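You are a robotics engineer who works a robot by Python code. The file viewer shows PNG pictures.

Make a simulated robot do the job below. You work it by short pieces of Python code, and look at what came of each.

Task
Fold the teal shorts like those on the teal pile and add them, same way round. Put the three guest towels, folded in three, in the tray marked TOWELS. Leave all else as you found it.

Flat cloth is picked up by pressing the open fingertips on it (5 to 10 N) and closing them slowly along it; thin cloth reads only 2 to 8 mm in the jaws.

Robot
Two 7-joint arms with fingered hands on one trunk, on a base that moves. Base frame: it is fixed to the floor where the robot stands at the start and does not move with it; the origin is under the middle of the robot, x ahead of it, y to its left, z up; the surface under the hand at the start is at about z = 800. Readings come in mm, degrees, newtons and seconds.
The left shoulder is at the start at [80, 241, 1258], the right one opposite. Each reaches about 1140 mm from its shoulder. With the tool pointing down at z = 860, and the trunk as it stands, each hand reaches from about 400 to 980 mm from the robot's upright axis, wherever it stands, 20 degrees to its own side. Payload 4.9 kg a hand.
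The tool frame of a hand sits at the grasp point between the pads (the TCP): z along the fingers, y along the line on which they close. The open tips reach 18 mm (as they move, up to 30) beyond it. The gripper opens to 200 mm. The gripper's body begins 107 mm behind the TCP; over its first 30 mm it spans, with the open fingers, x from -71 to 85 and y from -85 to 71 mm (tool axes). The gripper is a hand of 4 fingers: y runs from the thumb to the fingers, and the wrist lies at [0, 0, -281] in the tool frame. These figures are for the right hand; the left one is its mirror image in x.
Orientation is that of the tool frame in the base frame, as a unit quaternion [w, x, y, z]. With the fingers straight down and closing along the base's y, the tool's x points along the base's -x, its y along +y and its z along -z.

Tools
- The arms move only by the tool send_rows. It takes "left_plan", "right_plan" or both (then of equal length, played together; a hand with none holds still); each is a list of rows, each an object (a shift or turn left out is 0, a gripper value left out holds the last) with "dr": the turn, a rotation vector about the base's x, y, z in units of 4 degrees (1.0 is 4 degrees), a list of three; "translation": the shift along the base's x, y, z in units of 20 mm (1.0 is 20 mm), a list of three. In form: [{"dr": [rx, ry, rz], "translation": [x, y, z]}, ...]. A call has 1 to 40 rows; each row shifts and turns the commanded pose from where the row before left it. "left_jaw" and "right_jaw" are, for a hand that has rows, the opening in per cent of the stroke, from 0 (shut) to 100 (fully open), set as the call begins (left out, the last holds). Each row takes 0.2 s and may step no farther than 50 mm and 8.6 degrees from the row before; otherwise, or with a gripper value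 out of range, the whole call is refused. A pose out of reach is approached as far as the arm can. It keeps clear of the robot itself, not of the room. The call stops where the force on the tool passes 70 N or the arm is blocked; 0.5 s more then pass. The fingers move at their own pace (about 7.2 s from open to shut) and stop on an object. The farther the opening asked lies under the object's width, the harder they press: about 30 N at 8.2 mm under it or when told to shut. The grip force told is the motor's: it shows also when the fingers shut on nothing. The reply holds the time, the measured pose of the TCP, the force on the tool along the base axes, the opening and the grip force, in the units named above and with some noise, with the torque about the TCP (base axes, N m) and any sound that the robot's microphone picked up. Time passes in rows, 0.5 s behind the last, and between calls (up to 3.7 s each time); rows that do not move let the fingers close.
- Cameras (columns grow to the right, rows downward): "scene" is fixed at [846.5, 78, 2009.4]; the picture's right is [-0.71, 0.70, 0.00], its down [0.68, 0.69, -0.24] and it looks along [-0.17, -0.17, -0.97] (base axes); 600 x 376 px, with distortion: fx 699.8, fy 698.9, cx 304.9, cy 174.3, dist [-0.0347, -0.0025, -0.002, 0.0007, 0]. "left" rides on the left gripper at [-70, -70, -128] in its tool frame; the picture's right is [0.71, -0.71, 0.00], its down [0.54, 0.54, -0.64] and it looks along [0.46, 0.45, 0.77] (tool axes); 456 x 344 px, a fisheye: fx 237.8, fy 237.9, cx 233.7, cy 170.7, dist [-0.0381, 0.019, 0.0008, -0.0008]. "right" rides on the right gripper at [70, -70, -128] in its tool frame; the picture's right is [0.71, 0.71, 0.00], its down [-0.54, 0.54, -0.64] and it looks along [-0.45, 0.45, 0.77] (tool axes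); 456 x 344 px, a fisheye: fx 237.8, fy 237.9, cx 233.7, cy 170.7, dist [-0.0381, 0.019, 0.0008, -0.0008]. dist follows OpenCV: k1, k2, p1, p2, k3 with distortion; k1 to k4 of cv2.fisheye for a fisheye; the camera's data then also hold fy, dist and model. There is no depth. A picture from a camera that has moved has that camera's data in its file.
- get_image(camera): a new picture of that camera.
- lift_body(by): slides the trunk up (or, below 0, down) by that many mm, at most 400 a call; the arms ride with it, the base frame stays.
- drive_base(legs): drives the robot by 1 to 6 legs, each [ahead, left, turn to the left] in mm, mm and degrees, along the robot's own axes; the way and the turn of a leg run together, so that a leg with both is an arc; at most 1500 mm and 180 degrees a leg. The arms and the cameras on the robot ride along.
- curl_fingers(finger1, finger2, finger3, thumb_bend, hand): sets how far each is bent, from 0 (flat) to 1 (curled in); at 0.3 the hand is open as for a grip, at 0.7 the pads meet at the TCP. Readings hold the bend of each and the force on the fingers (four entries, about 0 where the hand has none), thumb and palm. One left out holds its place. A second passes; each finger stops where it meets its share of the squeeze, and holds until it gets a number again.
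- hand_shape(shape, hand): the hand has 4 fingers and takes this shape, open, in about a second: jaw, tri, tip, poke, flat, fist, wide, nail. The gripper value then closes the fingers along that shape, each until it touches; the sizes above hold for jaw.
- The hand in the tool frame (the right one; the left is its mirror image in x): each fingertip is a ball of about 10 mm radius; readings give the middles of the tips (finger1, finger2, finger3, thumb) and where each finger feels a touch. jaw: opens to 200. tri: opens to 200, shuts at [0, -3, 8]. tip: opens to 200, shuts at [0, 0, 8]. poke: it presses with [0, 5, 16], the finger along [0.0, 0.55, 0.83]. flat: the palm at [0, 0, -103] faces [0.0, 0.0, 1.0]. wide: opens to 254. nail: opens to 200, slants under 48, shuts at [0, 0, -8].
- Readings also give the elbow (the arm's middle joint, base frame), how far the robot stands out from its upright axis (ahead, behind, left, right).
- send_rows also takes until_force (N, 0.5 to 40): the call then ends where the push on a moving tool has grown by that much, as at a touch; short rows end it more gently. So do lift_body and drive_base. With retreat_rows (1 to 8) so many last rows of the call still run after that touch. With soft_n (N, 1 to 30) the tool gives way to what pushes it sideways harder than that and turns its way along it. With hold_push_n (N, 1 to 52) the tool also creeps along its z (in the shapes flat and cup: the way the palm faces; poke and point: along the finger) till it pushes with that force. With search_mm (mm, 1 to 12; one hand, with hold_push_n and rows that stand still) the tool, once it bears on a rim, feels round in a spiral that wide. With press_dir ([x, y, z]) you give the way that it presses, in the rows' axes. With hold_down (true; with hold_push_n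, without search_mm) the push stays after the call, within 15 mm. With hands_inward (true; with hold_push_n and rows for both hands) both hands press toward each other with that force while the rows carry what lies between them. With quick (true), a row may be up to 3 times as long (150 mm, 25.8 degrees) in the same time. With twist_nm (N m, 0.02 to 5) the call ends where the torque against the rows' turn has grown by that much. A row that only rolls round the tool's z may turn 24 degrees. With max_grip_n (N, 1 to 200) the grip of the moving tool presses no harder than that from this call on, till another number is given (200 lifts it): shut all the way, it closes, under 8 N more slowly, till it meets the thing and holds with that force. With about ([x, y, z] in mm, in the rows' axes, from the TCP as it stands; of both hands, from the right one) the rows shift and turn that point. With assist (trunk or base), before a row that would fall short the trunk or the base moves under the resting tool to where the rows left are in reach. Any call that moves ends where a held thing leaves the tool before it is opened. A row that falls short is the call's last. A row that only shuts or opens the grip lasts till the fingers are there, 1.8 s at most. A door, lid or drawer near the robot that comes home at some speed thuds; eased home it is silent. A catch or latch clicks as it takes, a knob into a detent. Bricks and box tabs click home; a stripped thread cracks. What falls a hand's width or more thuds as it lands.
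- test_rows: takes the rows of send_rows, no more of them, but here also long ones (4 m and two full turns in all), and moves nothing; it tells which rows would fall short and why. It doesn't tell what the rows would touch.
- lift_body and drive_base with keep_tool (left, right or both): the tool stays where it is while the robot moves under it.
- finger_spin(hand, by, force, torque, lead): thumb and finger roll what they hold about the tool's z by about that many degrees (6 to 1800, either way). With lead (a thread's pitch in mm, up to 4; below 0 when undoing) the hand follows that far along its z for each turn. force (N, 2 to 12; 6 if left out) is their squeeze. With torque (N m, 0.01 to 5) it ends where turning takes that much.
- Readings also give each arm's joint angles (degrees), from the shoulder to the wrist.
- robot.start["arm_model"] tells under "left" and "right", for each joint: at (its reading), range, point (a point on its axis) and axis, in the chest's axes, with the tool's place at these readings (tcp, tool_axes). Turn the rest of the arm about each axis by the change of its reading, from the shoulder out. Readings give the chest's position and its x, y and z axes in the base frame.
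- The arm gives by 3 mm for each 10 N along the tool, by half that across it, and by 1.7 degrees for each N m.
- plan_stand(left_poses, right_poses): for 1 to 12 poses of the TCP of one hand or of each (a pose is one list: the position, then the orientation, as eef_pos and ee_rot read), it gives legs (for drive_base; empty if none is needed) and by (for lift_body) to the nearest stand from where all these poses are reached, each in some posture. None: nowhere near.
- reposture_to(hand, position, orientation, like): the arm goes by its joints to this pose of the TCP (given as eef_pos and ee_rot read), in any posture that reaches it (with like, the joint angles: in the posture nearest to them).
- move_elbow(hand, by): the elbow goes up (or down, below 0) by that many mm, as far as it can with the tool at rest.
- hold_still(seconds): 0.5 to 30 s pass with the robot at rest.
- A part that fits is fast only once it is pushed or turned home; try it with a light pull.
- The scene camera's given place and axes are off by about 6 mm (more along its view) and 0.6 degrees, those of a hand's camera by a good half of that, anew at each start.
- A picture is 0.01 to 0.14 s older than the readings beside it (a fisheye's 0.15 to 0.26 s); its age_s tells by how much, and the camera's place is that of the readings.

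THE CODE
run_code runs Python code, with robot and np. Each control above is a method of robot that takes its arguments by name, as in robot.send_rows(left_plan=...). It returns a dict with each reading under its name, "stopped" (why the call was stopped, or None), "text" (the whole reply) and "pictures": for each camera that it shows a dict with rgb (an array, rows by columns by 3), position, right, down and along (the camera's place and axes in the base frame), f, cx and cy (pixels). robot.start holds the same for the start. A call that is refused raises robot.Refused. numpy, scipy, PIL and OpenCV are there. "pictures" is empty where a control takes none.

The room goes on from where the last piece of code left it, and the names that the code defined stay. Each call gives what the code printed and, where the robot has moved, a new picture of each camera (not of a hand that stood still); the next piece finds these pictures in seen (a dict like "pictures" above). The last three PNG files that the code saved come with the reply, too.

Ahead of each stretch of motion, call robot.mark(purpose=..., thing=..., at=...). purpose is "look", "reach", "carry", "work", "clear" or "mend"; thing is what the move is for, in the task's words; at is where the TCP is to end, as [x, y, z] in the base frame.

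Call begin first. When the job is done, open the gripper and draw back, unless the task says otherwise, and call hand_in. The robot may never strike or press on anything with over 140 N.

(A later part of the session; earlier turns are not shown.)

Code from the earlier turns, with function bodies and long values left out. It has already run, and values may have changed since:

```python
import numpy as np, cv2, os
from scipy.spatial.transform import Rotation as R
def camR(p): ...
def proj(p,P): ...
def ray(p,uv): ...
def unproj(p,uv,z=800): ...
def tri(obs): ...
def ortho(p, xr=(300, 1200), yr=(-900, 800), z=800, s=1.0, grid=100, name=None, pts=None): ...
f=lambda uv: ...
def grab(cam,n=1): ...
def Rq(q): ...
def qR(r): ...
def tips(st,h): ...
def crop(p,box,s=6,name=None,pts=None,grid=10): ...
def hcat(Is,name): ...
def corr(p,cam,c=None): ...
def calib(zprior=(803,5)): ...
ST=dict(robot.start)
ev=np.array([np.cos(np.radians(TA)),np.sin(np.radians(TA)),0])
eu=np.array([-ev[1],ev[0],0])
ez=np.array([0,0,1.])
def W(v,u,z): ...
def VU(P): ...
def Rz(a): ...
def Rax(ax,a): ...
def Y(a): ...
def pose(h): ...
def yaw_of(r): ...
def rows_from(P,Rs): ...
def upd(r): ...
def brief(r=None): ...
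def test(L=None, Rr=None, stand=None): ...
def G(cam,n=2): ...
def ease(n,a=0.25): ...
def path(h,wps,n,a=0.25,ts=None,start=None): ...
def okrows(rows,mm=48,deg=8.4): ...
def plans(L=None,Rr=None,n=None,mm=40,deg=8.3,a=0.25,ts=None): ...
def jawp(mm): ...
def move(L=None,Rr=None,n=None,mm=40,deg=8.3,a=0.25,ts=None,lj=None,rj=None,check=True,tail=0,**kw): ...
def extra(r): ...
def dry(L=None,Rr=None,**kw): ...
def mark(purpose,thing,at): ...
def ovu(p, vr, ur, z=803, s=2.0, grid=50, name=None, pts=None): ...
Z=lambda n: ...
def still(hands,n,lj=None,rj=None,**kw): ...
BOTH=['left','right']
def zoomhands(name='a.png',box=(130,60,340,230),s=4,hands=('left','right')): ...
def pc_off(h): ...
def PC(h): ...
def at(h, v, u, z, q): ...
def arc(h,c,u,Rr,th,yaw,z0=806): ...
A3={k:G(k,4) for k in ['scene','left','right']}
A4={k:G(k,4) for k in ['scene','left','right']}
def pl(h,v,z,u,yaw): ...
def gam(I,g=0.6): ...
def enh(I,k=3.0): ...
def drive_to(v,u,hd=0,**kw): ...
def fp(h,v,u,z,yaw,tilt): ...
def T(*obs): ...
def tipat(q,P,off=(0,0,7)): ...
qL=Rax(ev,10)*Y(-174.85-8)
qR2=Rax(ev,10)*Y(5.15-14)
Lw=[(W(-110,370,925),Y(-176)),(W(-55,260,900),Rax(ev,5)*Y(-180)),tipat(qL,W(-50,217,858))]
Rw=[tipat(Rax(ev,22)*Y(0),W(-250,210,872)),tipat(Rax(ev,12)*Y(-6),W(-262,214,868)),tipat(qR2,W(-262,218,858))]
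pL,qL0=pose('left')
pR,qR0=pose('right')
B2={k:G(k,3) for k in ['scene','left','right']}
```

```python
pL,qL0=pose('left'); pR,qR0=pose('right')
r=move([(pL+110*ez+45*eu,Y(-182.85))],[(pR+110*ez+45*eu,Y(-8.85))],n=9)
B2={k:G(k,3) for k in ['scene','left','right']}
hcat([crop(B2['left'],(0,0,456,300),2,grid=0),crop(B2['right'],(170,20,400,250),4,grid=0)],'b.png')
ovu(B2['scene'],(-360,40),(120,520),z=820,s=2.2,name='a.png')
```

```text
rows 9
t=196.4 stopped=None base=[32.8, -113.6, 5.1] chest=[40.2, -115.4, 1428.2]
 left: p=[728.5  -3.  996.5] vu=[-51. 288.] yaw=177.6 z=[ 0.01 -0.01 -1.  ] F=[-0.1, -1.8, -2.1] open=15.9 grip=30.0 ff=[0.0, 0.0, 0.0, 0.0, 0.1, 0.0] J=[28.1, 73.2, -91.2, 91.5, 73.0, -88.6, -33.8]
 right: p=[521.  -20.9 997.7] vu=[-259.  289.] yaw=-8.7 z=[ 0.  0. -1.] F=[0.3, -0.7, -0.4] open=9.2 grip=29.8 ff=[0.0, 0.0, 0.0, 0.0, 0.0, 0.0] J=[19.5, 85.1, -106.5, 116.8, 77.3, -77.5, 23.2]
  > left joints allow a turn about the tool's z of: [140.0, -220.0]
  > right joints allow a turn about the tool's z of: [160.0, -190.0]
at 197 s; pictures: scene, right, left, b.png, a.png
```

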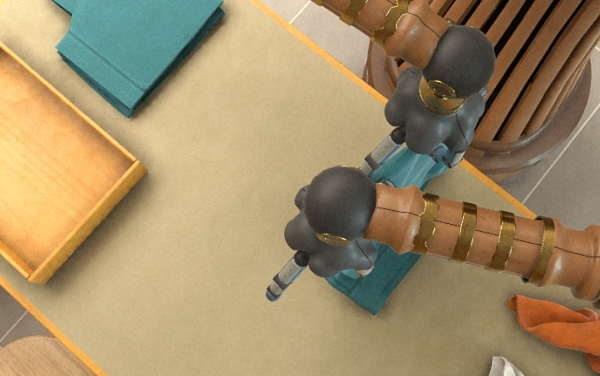

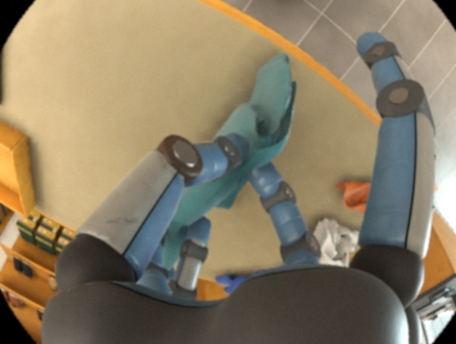

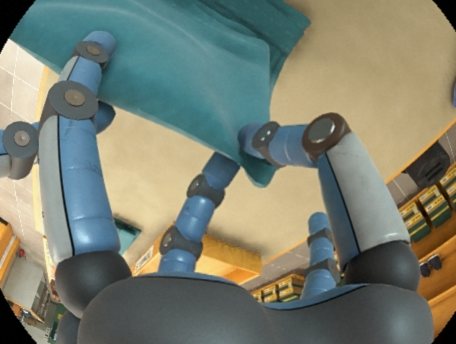

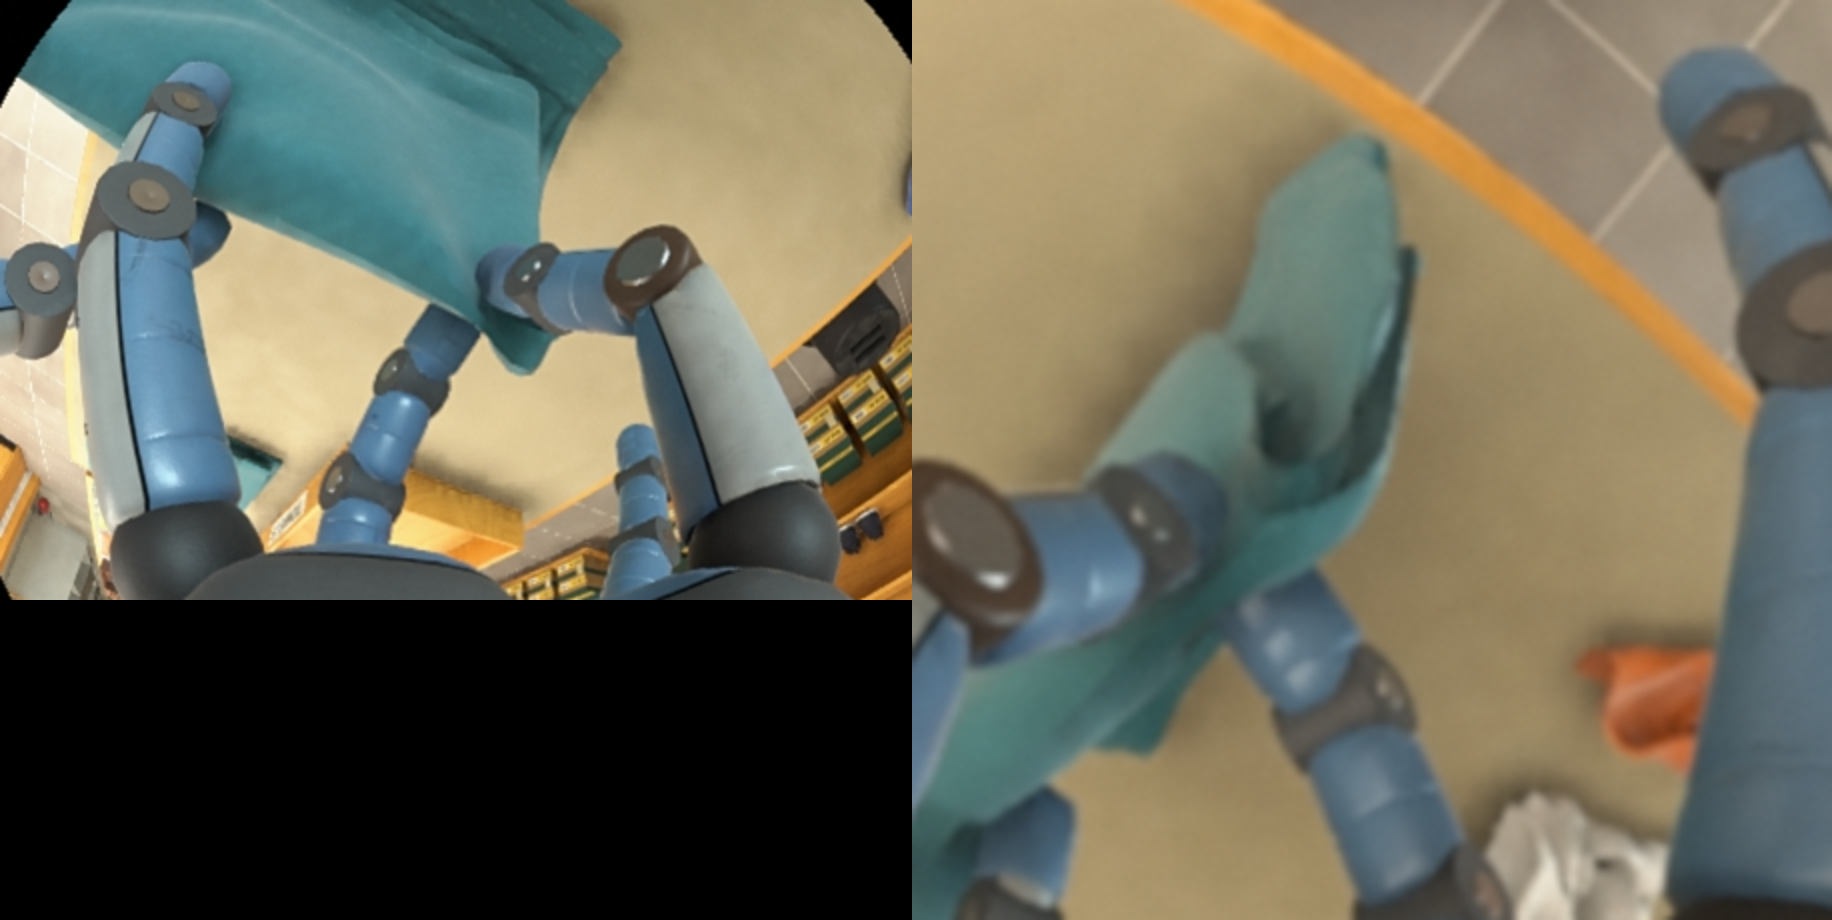

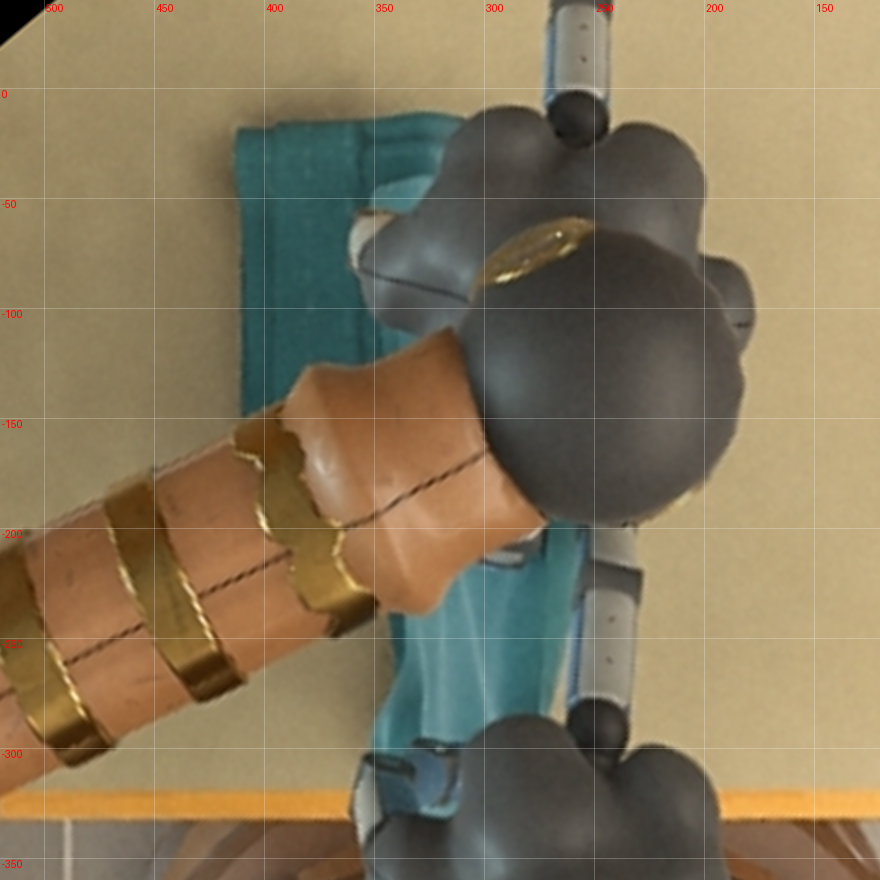

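```python
pcl,pcr=PC('left'),PC('right'); print(VU(pcl),VU(pcr),pcl[2],pcr[2])
mid=(pcl+pcr)/2; half=(pcl-pcr)/2; half[2]=0
def pair(m,ang,tilt=None):
    Rr_=Rz(ang); T_=tilt if tilt is not None else R.identity()
    out=[]
    for h,sg,y0 in(('left',1,-182.85),('right',-1,-8.85)):
        q=T_*Rr_*Y(y0); out.append((m+sg*Rr_.apply(half)-q.apply(pc_off(h)),q))
    return out
wp=[pair(W(-152,300,1060),4),pair(W(-148,270,1108),35),pair(W(-142,215,1115),91)]
r=move([w[0] for w in wp],[w[1] for w in wp],n=18,ts=[0,.22,.52,1],deg=7)
B2={k:G(k,2) for k in ['scene','left','right']}
hcat([crop(B2['left'],(0,0,456,300),2,grid=0),crop(B2['right'],(0,0,456,300),2,grid=0)],'b.png')
crop(B2['scene'],(200,60,520,340),4,'a.png',grid=0)
```

```text
[-50.2763277  293.15463147] [-257.61478885  297.1378502 ] 991.1560532791719 991.3352396946168
rows 21
t=201.4 stopped=None base=[32.8, -113.6, 5.1] chest=[40.2, -116.2, 1428.8]
 left: p=[ 641.1   19.  1120.6] vu=[-136.  317.] yaw=-92.1 z=[-0. -0. -1.] F=[-0.6, -3.5, -1.2] open=15.5 grip=30.0 ff=[0.0, 0.0, 0.1, 0.1, 0.1, 0.0] J=[35.6, 77.4, -83.4, 111.2, 80.2, -100.4, 66.8]
 right: p=[ 662.3 -187.8 1121.2] vu=[-133.  110.] yaw=82.3 z=[ 0. -0. -1.] F=[-1.0, 1.0, -1.9] open=9.2 grip=29.7 ff=[0.0, 0.1, 0.0, 0.0, 0.0, 0.0] J=[40.6, 94.7, -96.6, 112.7, 91.4, -82.2, -95.6]
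  > left joints allow a turn about the tool's z of: [240.0, -110.0]
  > right joints allow a turn about the tool's z of: [270.0, -70.0]
at 203 s; pictures: scene, right, left, b.png, a.png
```

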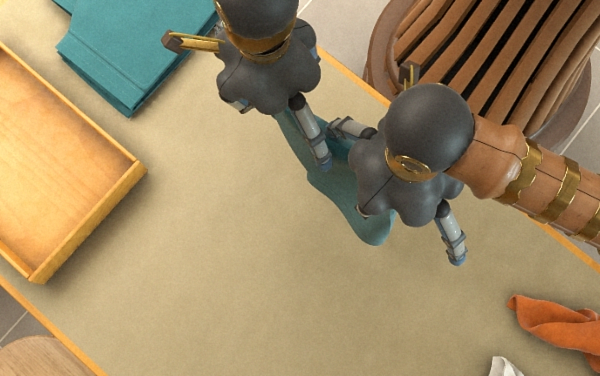

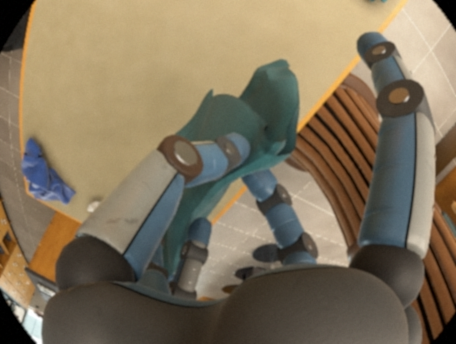

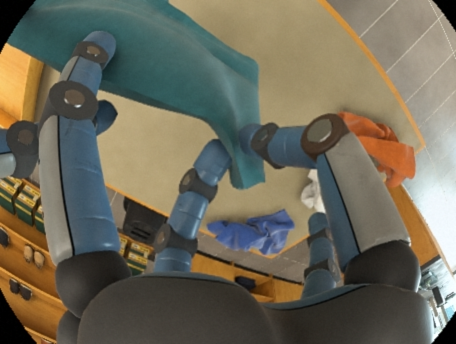

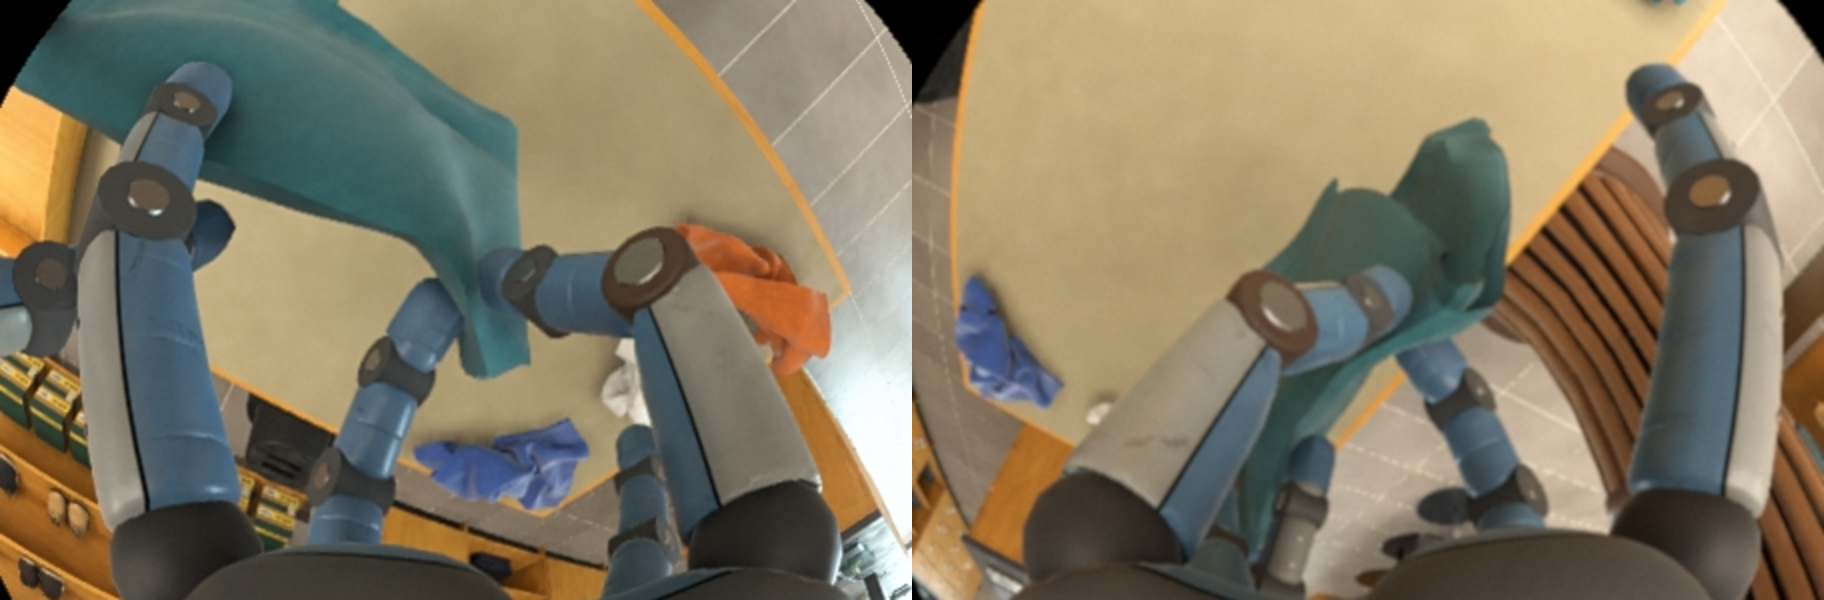

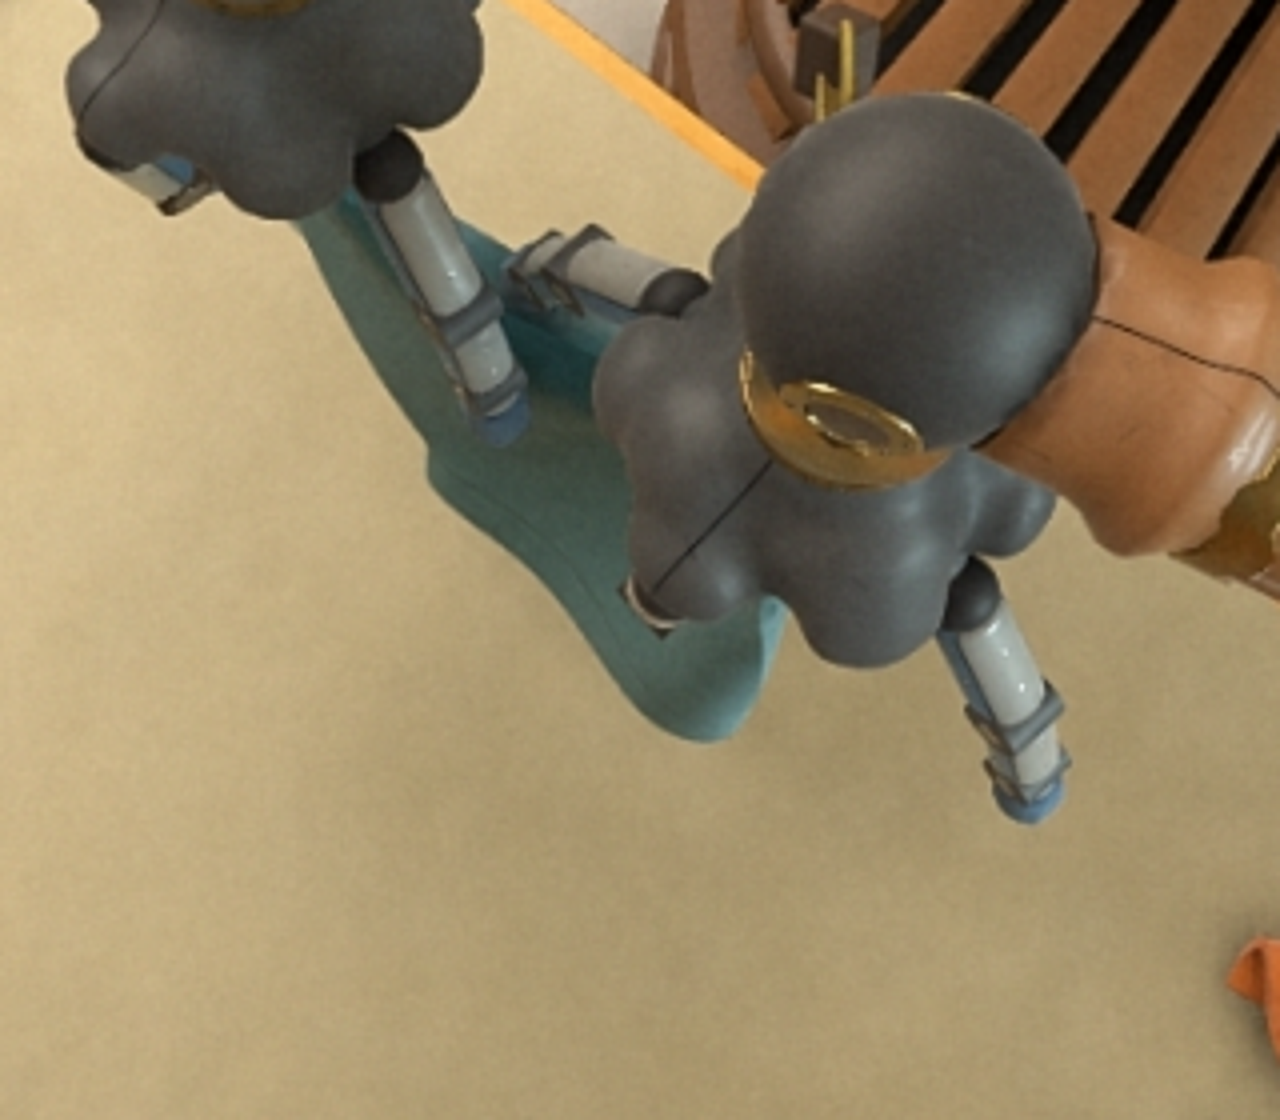

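```python
brief()
from PIL import Image
ps=G('scene',3); pL=G('left',2); pR=G('right',2)
Image.fromarray(ps['rgb'].astype(np.uint8)).resize((1200,752),Image.LANCZOS).save('s.png')
Image.fromarray(np.hstack([pL['rgb'],pR['rgb']]).astype(np.uint8)).resize((1824,688),Image.LANCZOS).save('h.png')
```

```text
t=201.4 stopped=None base=[32.8, -113.6, 5.1] chest=[40.2, -116.2, 1428.8]
 left: p=[ 641.1   19.  1120.6] vu=[-136.  317.] yaw=-92.1 z=[-0. -0. -1.] F=[-0.6, -3.5, -1.2] open=15.5 grip=30.0 ff=[0.0, 0.0, 0.1, 0.1, 0.1, 0.0] J=[35.6, 77.4, -83.4, 111.2, 80.2, -100.4, 66.8]
 right: p=[ 662.3 -187.8 1121.2] vu=[-133.  110.] yaw=82.3 z=[ 0. -0. -1.] F=[-1.0, 1.0, -1.9] open=9.2 grip=29.7 ff=[0.0, 0.1, 0.0, 0.0, 0.0, 0.0] J=[40.6, 94.7, -96.6, 112.7, 91.4, -82.2, -95.6]
at 203 s; pictures: s.png, h.png
```

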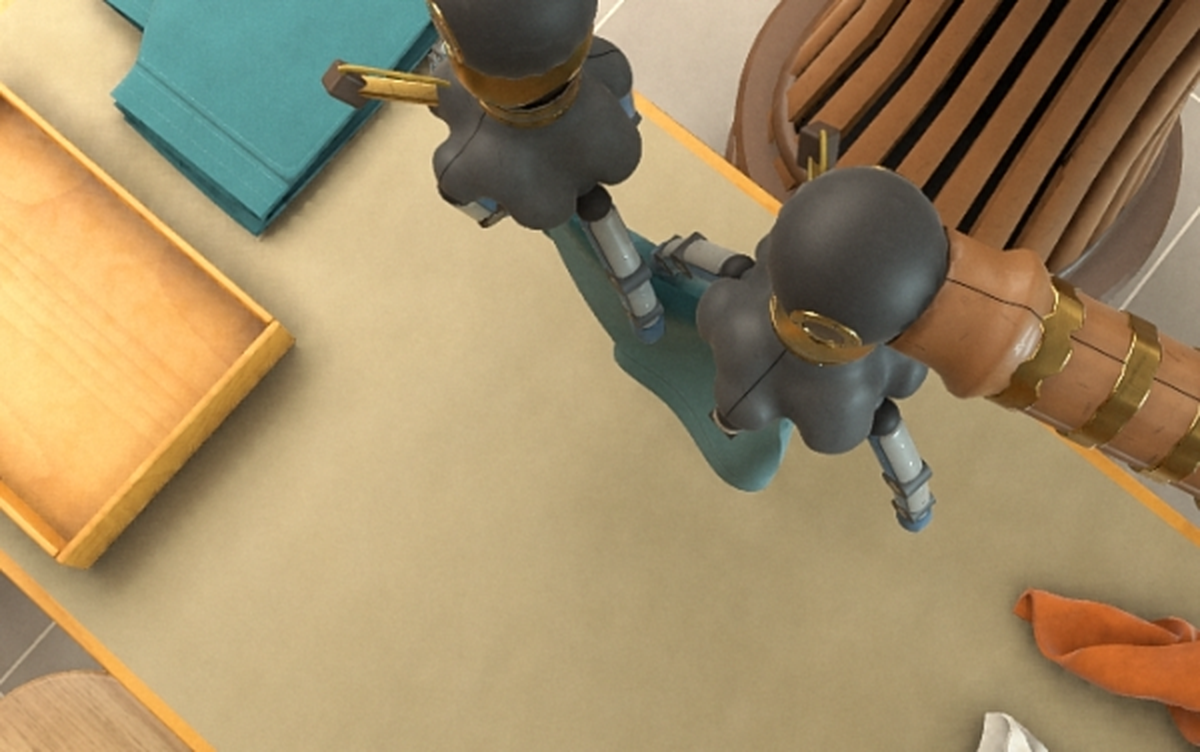

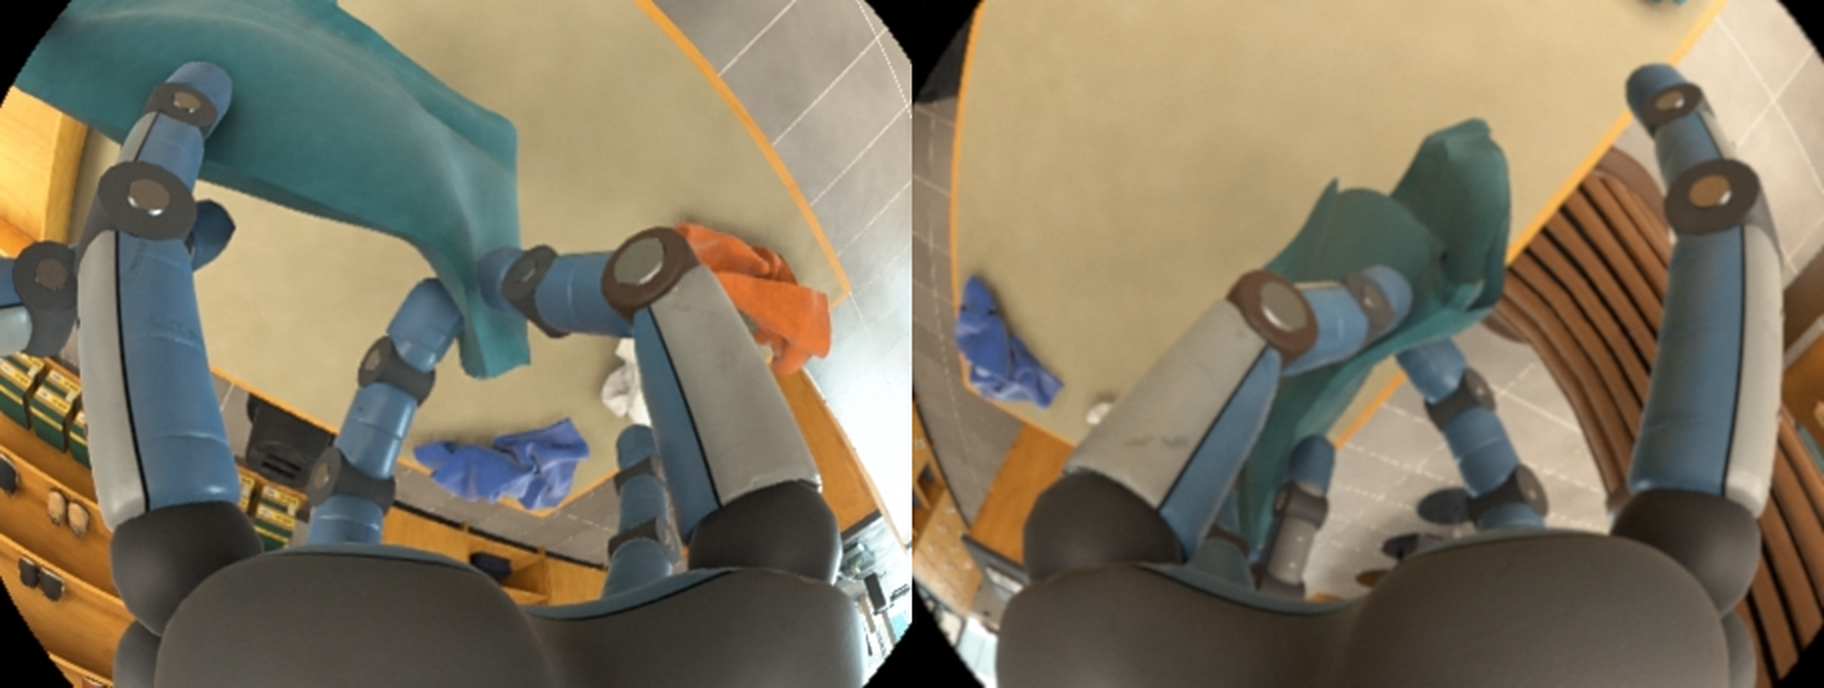

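```python
mark('carry','teal shorts',W(-142,-296,1120))
drive_to(-754,-271,0)
print([ (VU(PC(h)).round(1),PC(h)[2].round(1)) for h in BOTH])
ps=G('scene',3); pL=G('left',2); pR=G('right',2)
Image.fromarray(ps['rgb'].astype(np.uint8)).resize((1200,752),Image.LANCZOS).save('s.png')
Image.fromarray(np.hstack([pL['rgb'],pR['rgb']]).astype(np.uint8)).resize((1824,688),Image.LANCZOS).save('h.png')
```

```text
t=206.5 stopped=None base=[80.0, -642.4, 4.8] chest=[84.6, -640.0, 1428.8]
 left: p=[ 686.7 -509.6 1120.4] vu=[-138. -213.] yaw=-92.6 z=[-0. -0. -1.] F=[0.3, -2.2, -0.3] open=15.5 grip=30.0 ff=[0.0, 0.0, 0.1, 0.1, 0.0, 0.0] J=[35.6, 77.4, -83.4, 111.2, 80.2, -100.4, 66.8]
 right: p=[ 706.2 -716.6 1121.2] vu=[-137. -421.] yaw=81.9 z=[ 0. -0. -1.] F=[-0.5, 0.1, -0.9] open=9.2 grip=30.1 ff=[0.1, 0.0, 0.0, 0.0, 0.0, 0.1] J=[40.6, 94.7, -96.6, 112.7, 91.3, -82.2, -95.5]
base vu [-754. -291.] -0.4
[(array([-142.9, -217.4]), np.float64(1115.8)), (array([-145.7, -416.7]), np.float64(1114.9))]
at 209 s; pictures: scene, right, left, s.png, h.png
```

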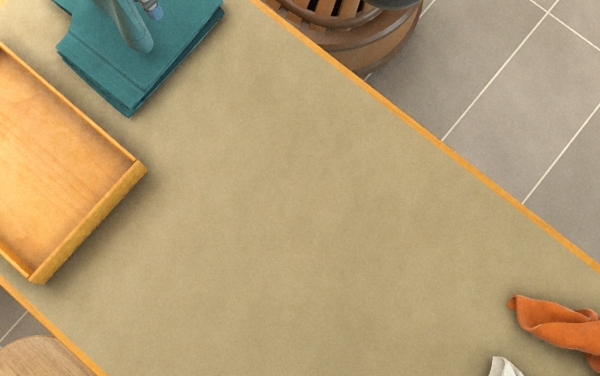

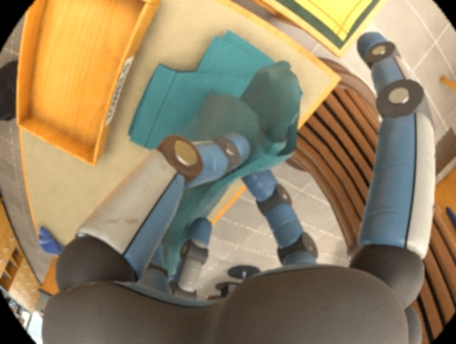

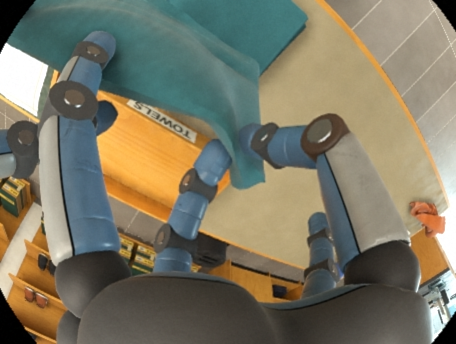

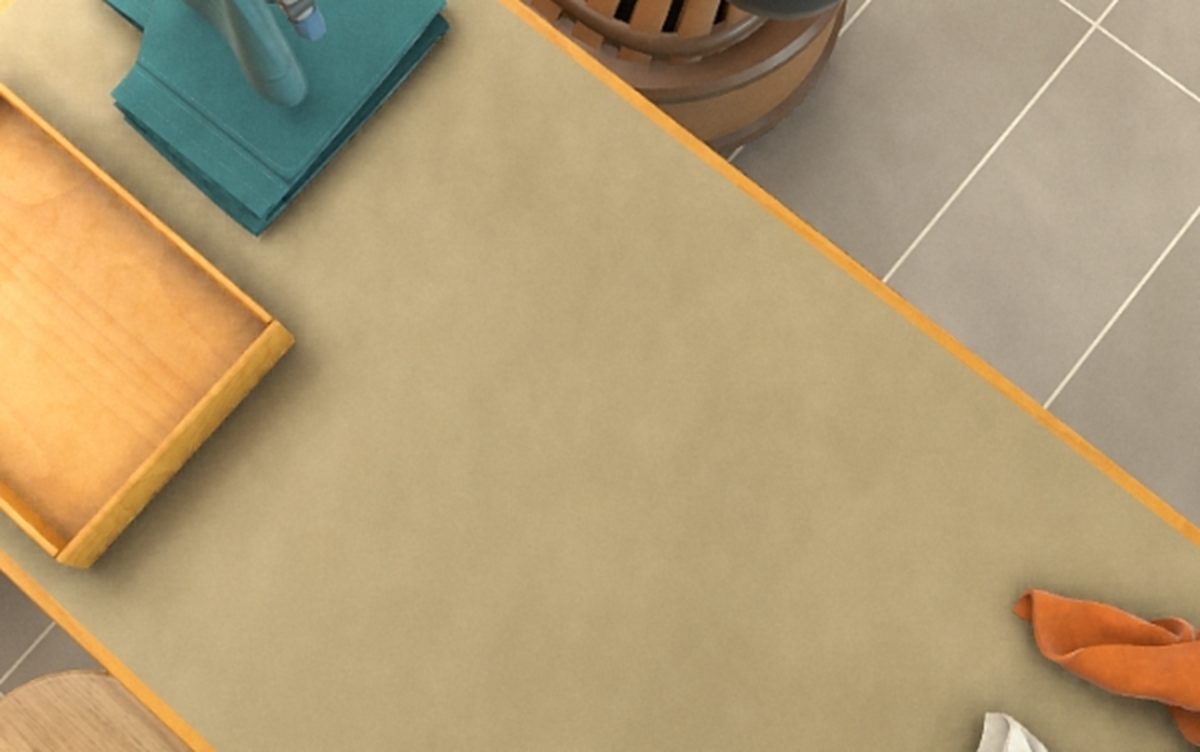

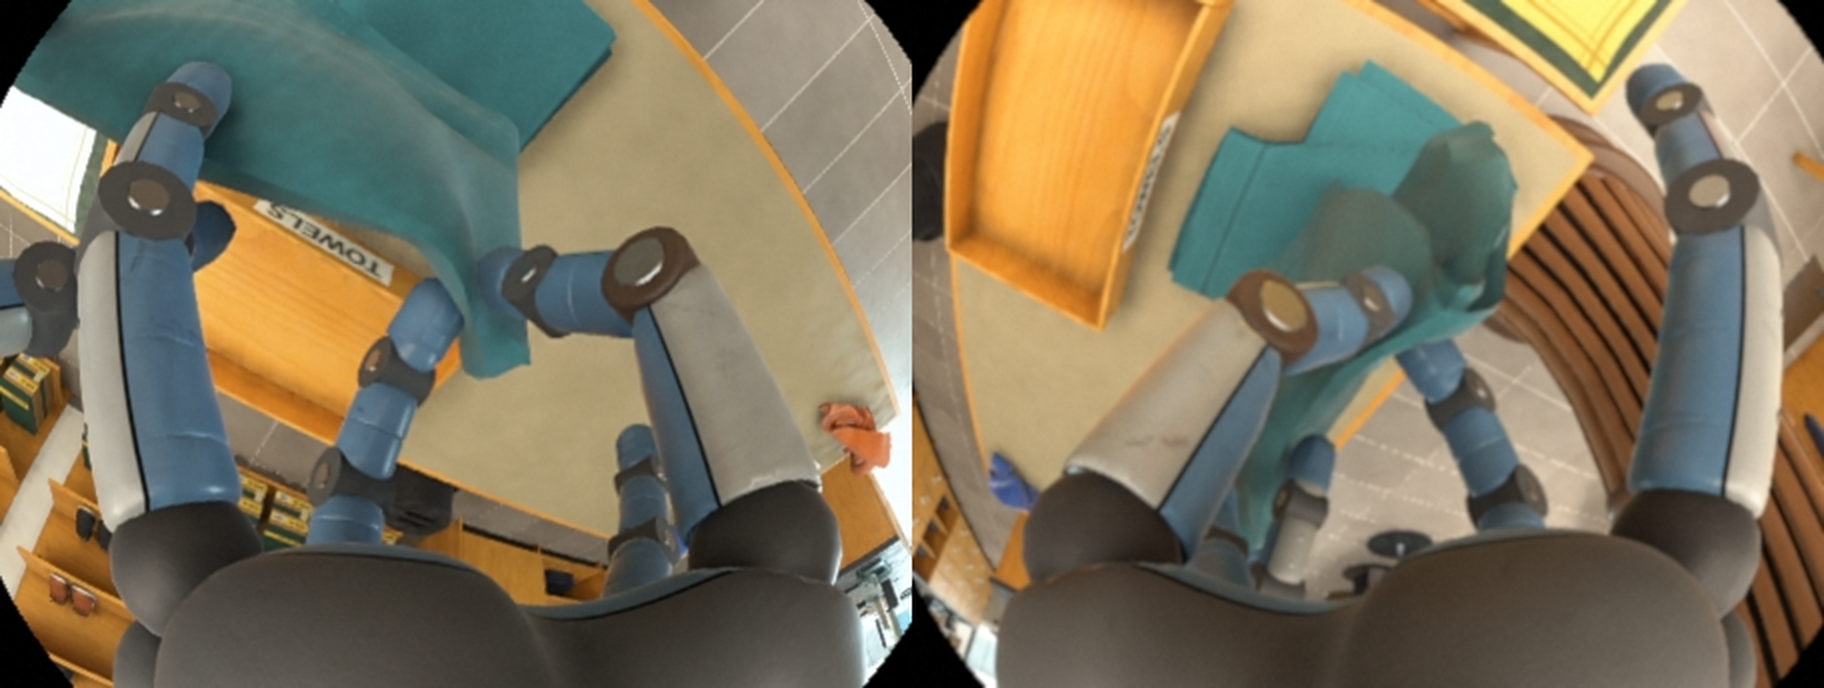

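```python
I1=crop(ps,(60,0,240,130),6,grid=10)
I2=ovu(ps,(-320,60),(-400,-80),z=824,s=2.05,grid=50)
hcat([I1,I2],'a.png')
for z in (840,855,870,885):
    print(z,[VU(unproj(ps,np.array(uv,float),z)).round() for uv in[(146,53),(152,45),(133,48),(118,25),(104,0)]])
print(VU(proj(ps,PC('left')).tolist()+[0]) if False else proj(ps,PC('left')))
I3=ovu(pR,(-340,100),(-520,-80),z=824,s=2,grid=50); I4=ovu(pL,(-340,100),(-520,-80),z=824,s=2,grid=50); hcat([I4,I3],'b.png')
```

```text
Traceback (most recent call last):
  File "code59", line 5, in <module>
    print(z,[VU(unproj(ps,np.array(uv,float),z)).round() for uv in[(146,53),(152,45),(133,48),(118,25),(104,0)]])
             ~~^^^^^^^^^^^^^^^^^^^^^^^^^^^^^^^^^
  File "code5", line 7, in VU
    def VU(P): P=np.asarray(P,float); d=np.r_[P[:2],0]-O; return np.array([d@ev,d@eu])
                                        ~~~~~^^^^^^^^^
ValueError: all the input arrays must have same number of dimensions, but the array at index 0 has 2 dimension(s) and the array at index 1 has 1 dimension(s)
at 209 s; pictures: a.png
```

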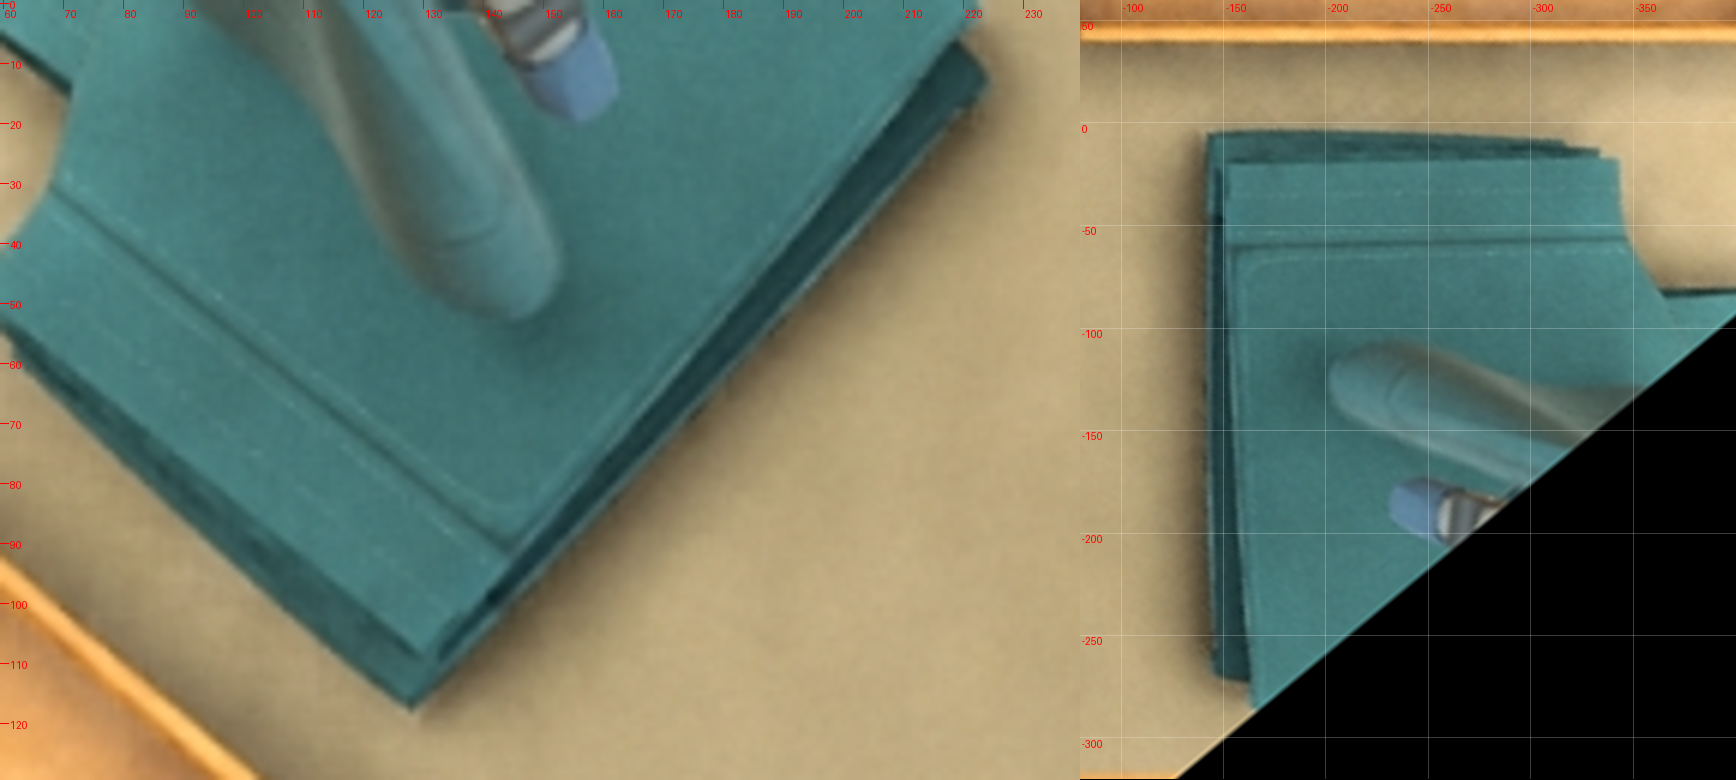

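```python
def U1(p,uv,z): return np.asarray(unproj(p,np.array(uv,float),z)).reshape(-1)[:3]
for z in (840,855,870,885):
    print(z,[VU(U1(ps,uv,z)).round() for uv in[(146,53),(152,45),(133,48),(118,25),(104,0)]])
I3=ovu(pR,(-340,100),(-520,-80),z=824,s=2,grid=50); I4=ovu(pL,(-340,100),(-520,-80),z=824,s=2,grid=50); hcat([I4,I3],'b.png')
```

```text
840 [array([-114., -195.]), array([-133., -198.]), array([-106., -220.]), array([-121., -273.]), array([-141., -328.])]
855 [array([-112., -188.]), array([-130., -191.]), array([-104., -213.]), array([-119., -265.]), array([-138., -319.])]
870 [array([-109., -181.]), array([-127., -183.]), array([-102., -206.]), array([-116., -257.]), array([-135., -310.])]
885 [array([-107., -174.]), array([-125., -176.]), array([ -99., -198.]), array([-114., -249.]), array([-133., -302.])]
at 209 s; pictures: b.png
```

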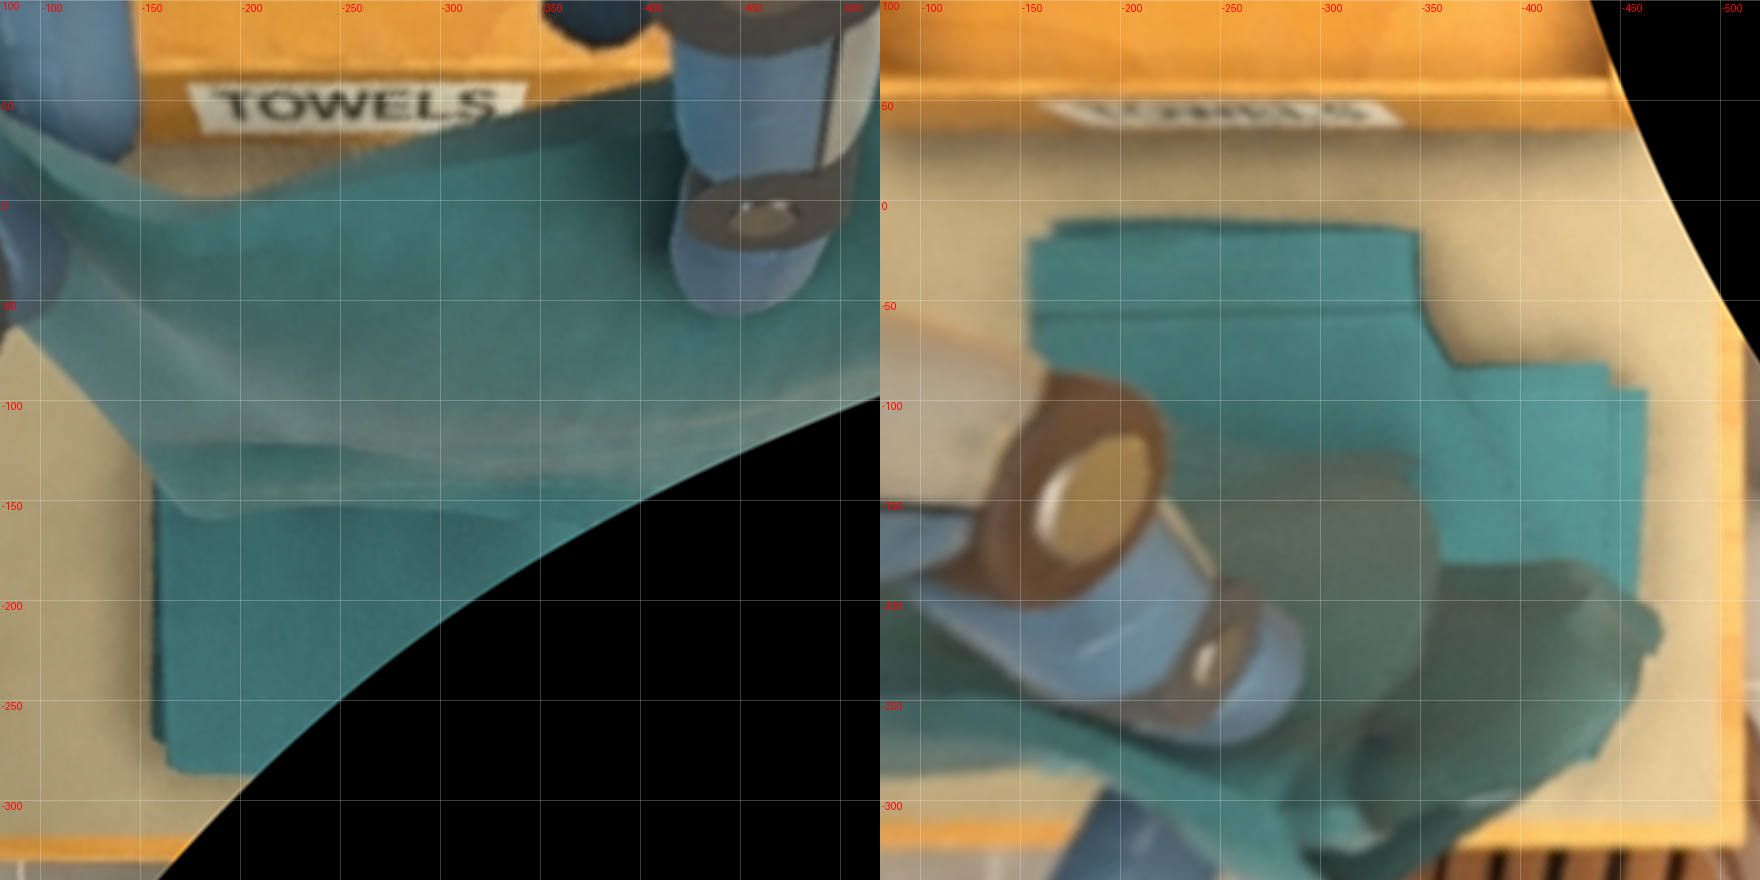

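```python
m0=(PC('left')+PC('right'))/2
for (p,q),h in zip(pair(m0,90.6),BOTH):
    print(h,(p-pose(h)[0]).round(1),np.degrees((q*pose(h)[1].inv()).magnitude()).round(1))
def tl(d): return Rax(eu,-d)   # wrist toward the robot
print((tl(30)).apply(-ez), ev)
um=-287
wp=[(-60,-300,1112,0),(-14,um,1104,0),(-22,um,1078,0),(-76,um,1006,10),(-150,um,930,26),(-222,um,874,42),(-256,um,858,48)]
PP=[pair(W(v,u,z),91,tl(t)) for v,u,z,t in wp]
print(test([p[0] for p in PP],[p[1] for p in PP]))
# tips at the last pose
for (p,q),h in zip(PP[-1],BOTH):
    p0,q0=pose(h); tt=np.array(tips(ST,h)); loc=q0.inv().apply(tt-p0); w=p+q.apply(loc)
    print(h,[ (VU(x).round().tolist(),round(x[2])) for x in w])
```

```text
left [-0.9  4.  -0.4] 0.4
right [ 0.8 -4.   0.4] 0.3
[ 0.49798156  0.04488174 -0.8660254 ] [0.99596311 0.08976347 0.        ]
every row is in reach
left fingertips at the last pose, as now bent (base frame): [[571.0, -601.0, 850.0], [573.0, -496.0, 866.0], [569.0, -371.0, 871.0], [560.0, -486.0, 851.0]]
right fingertips at the last pose, as now bent (base frame): [[584.0, -815.0, 845.0], [577.0, -694.0, 851.0], [598.0, -588.0, 884.0], [593.0, -702.0, 866.0]]
left [([-261.0, -293.0], 850), ([-250.0, -189.0], 865), ([-241.0, -64.0], 871), ([-262.0, -178.0], 851)]
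right [([-266.0, -507.0], 844), ([-263.0, -386.0], 850), ([-233.0, -283.0], 884), ([-249.0, -395.0], 866)]
at 209 s; pictures: scene
```

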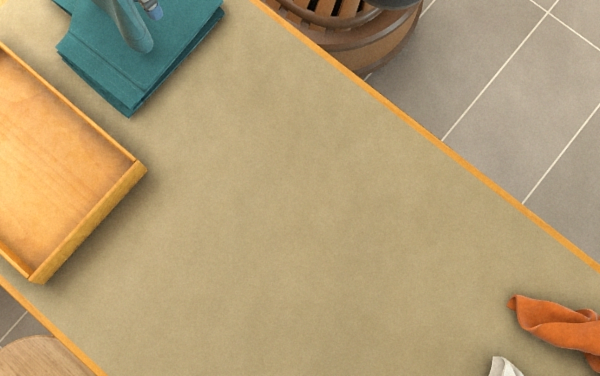

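```python
print(half, np.linalg.norm(PC('left')-PC('right')))
half=half*199.5/np.linalg.norm(2*half)
print([VU(U1(pR,uv,z)).round() for uv in[(341,56),(275,0),(380,3)] for z in (800,830)])
wp=[(-70,-298,1113,0),(-16,um,1100,0),(-26,um,1072,2),(-76,um,1006,10)]
PP=[pair(W(v,u,z),91,tl(t)) for v,u,z,t in wp]
mark('carry','teal shorts',W(-256,um,858))
r=move([p[0] for p in PP],[p[1] for p in PP],mm=16,tail=2)
ps=G('scene',3); pL=G('left',2); pR=G('right',2)
I1=crop(ps,(40,0,240,130),5,grid=10)
I2=ovu(ps,(-260,60),(-400,-80),z=828,s=2.05,grid=50)
hcat([I1,I2],'a.png')
Image.fromarray(np.hstack([pL['rgb'],pR['rgb']]).astype(np.uint8)).resize((1824,688),Image.LANCZOS).save('h.png')
```

```text
[103.4295032    7.32214069   0.        ] 199.35785686604018
[array([-304., -548.]), array([-290., -545.]), array([-135., -557.]), array([-132., -553.]), array([-298., -699.]), array([-284., -686.])]
rows 29
t=216.0 stopped=None base=[80.0, -642.7, 4.8] chest=[84.9, -641.8, 1428.5]
 left: p=[ 749.6 -475.1 1011.6] vu=[ -72. -184.] yaw=-92.0 z=[ 0.17  0.02 -0.99] F=[0.8, -2.1, 1.6] open=15.5 grip=30.0 ff=[0.0, 0.0, 0.0, 0.0, 0.1, 0.1] J=[39.2, 72.7, -93.6, 106.6, 63.1, -88.0, 61.3]
 right: p=[ 771.6 -681.7 1013.6] vu=[ -69. -392.] yaw=81.7 z=[ 0.18  0.02 -0.98] F=[0.1, 0.6, -1.1] open=9.2 grip=29.9 ff=[0.1, 0.1, 0.1, 0.0, 0.0, 0.0] J=[34.7, 87.7, -105.5, 105.5, 73.1, -72.6, -92.6]
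  > left joints allow a turn about the tool's z of: [240.0, -130.0]
  > right joints allow a turn about the tool's z of: [290.0, -80.0]
at 216 s; pictures: scene, right, left, a.png, h.png
```

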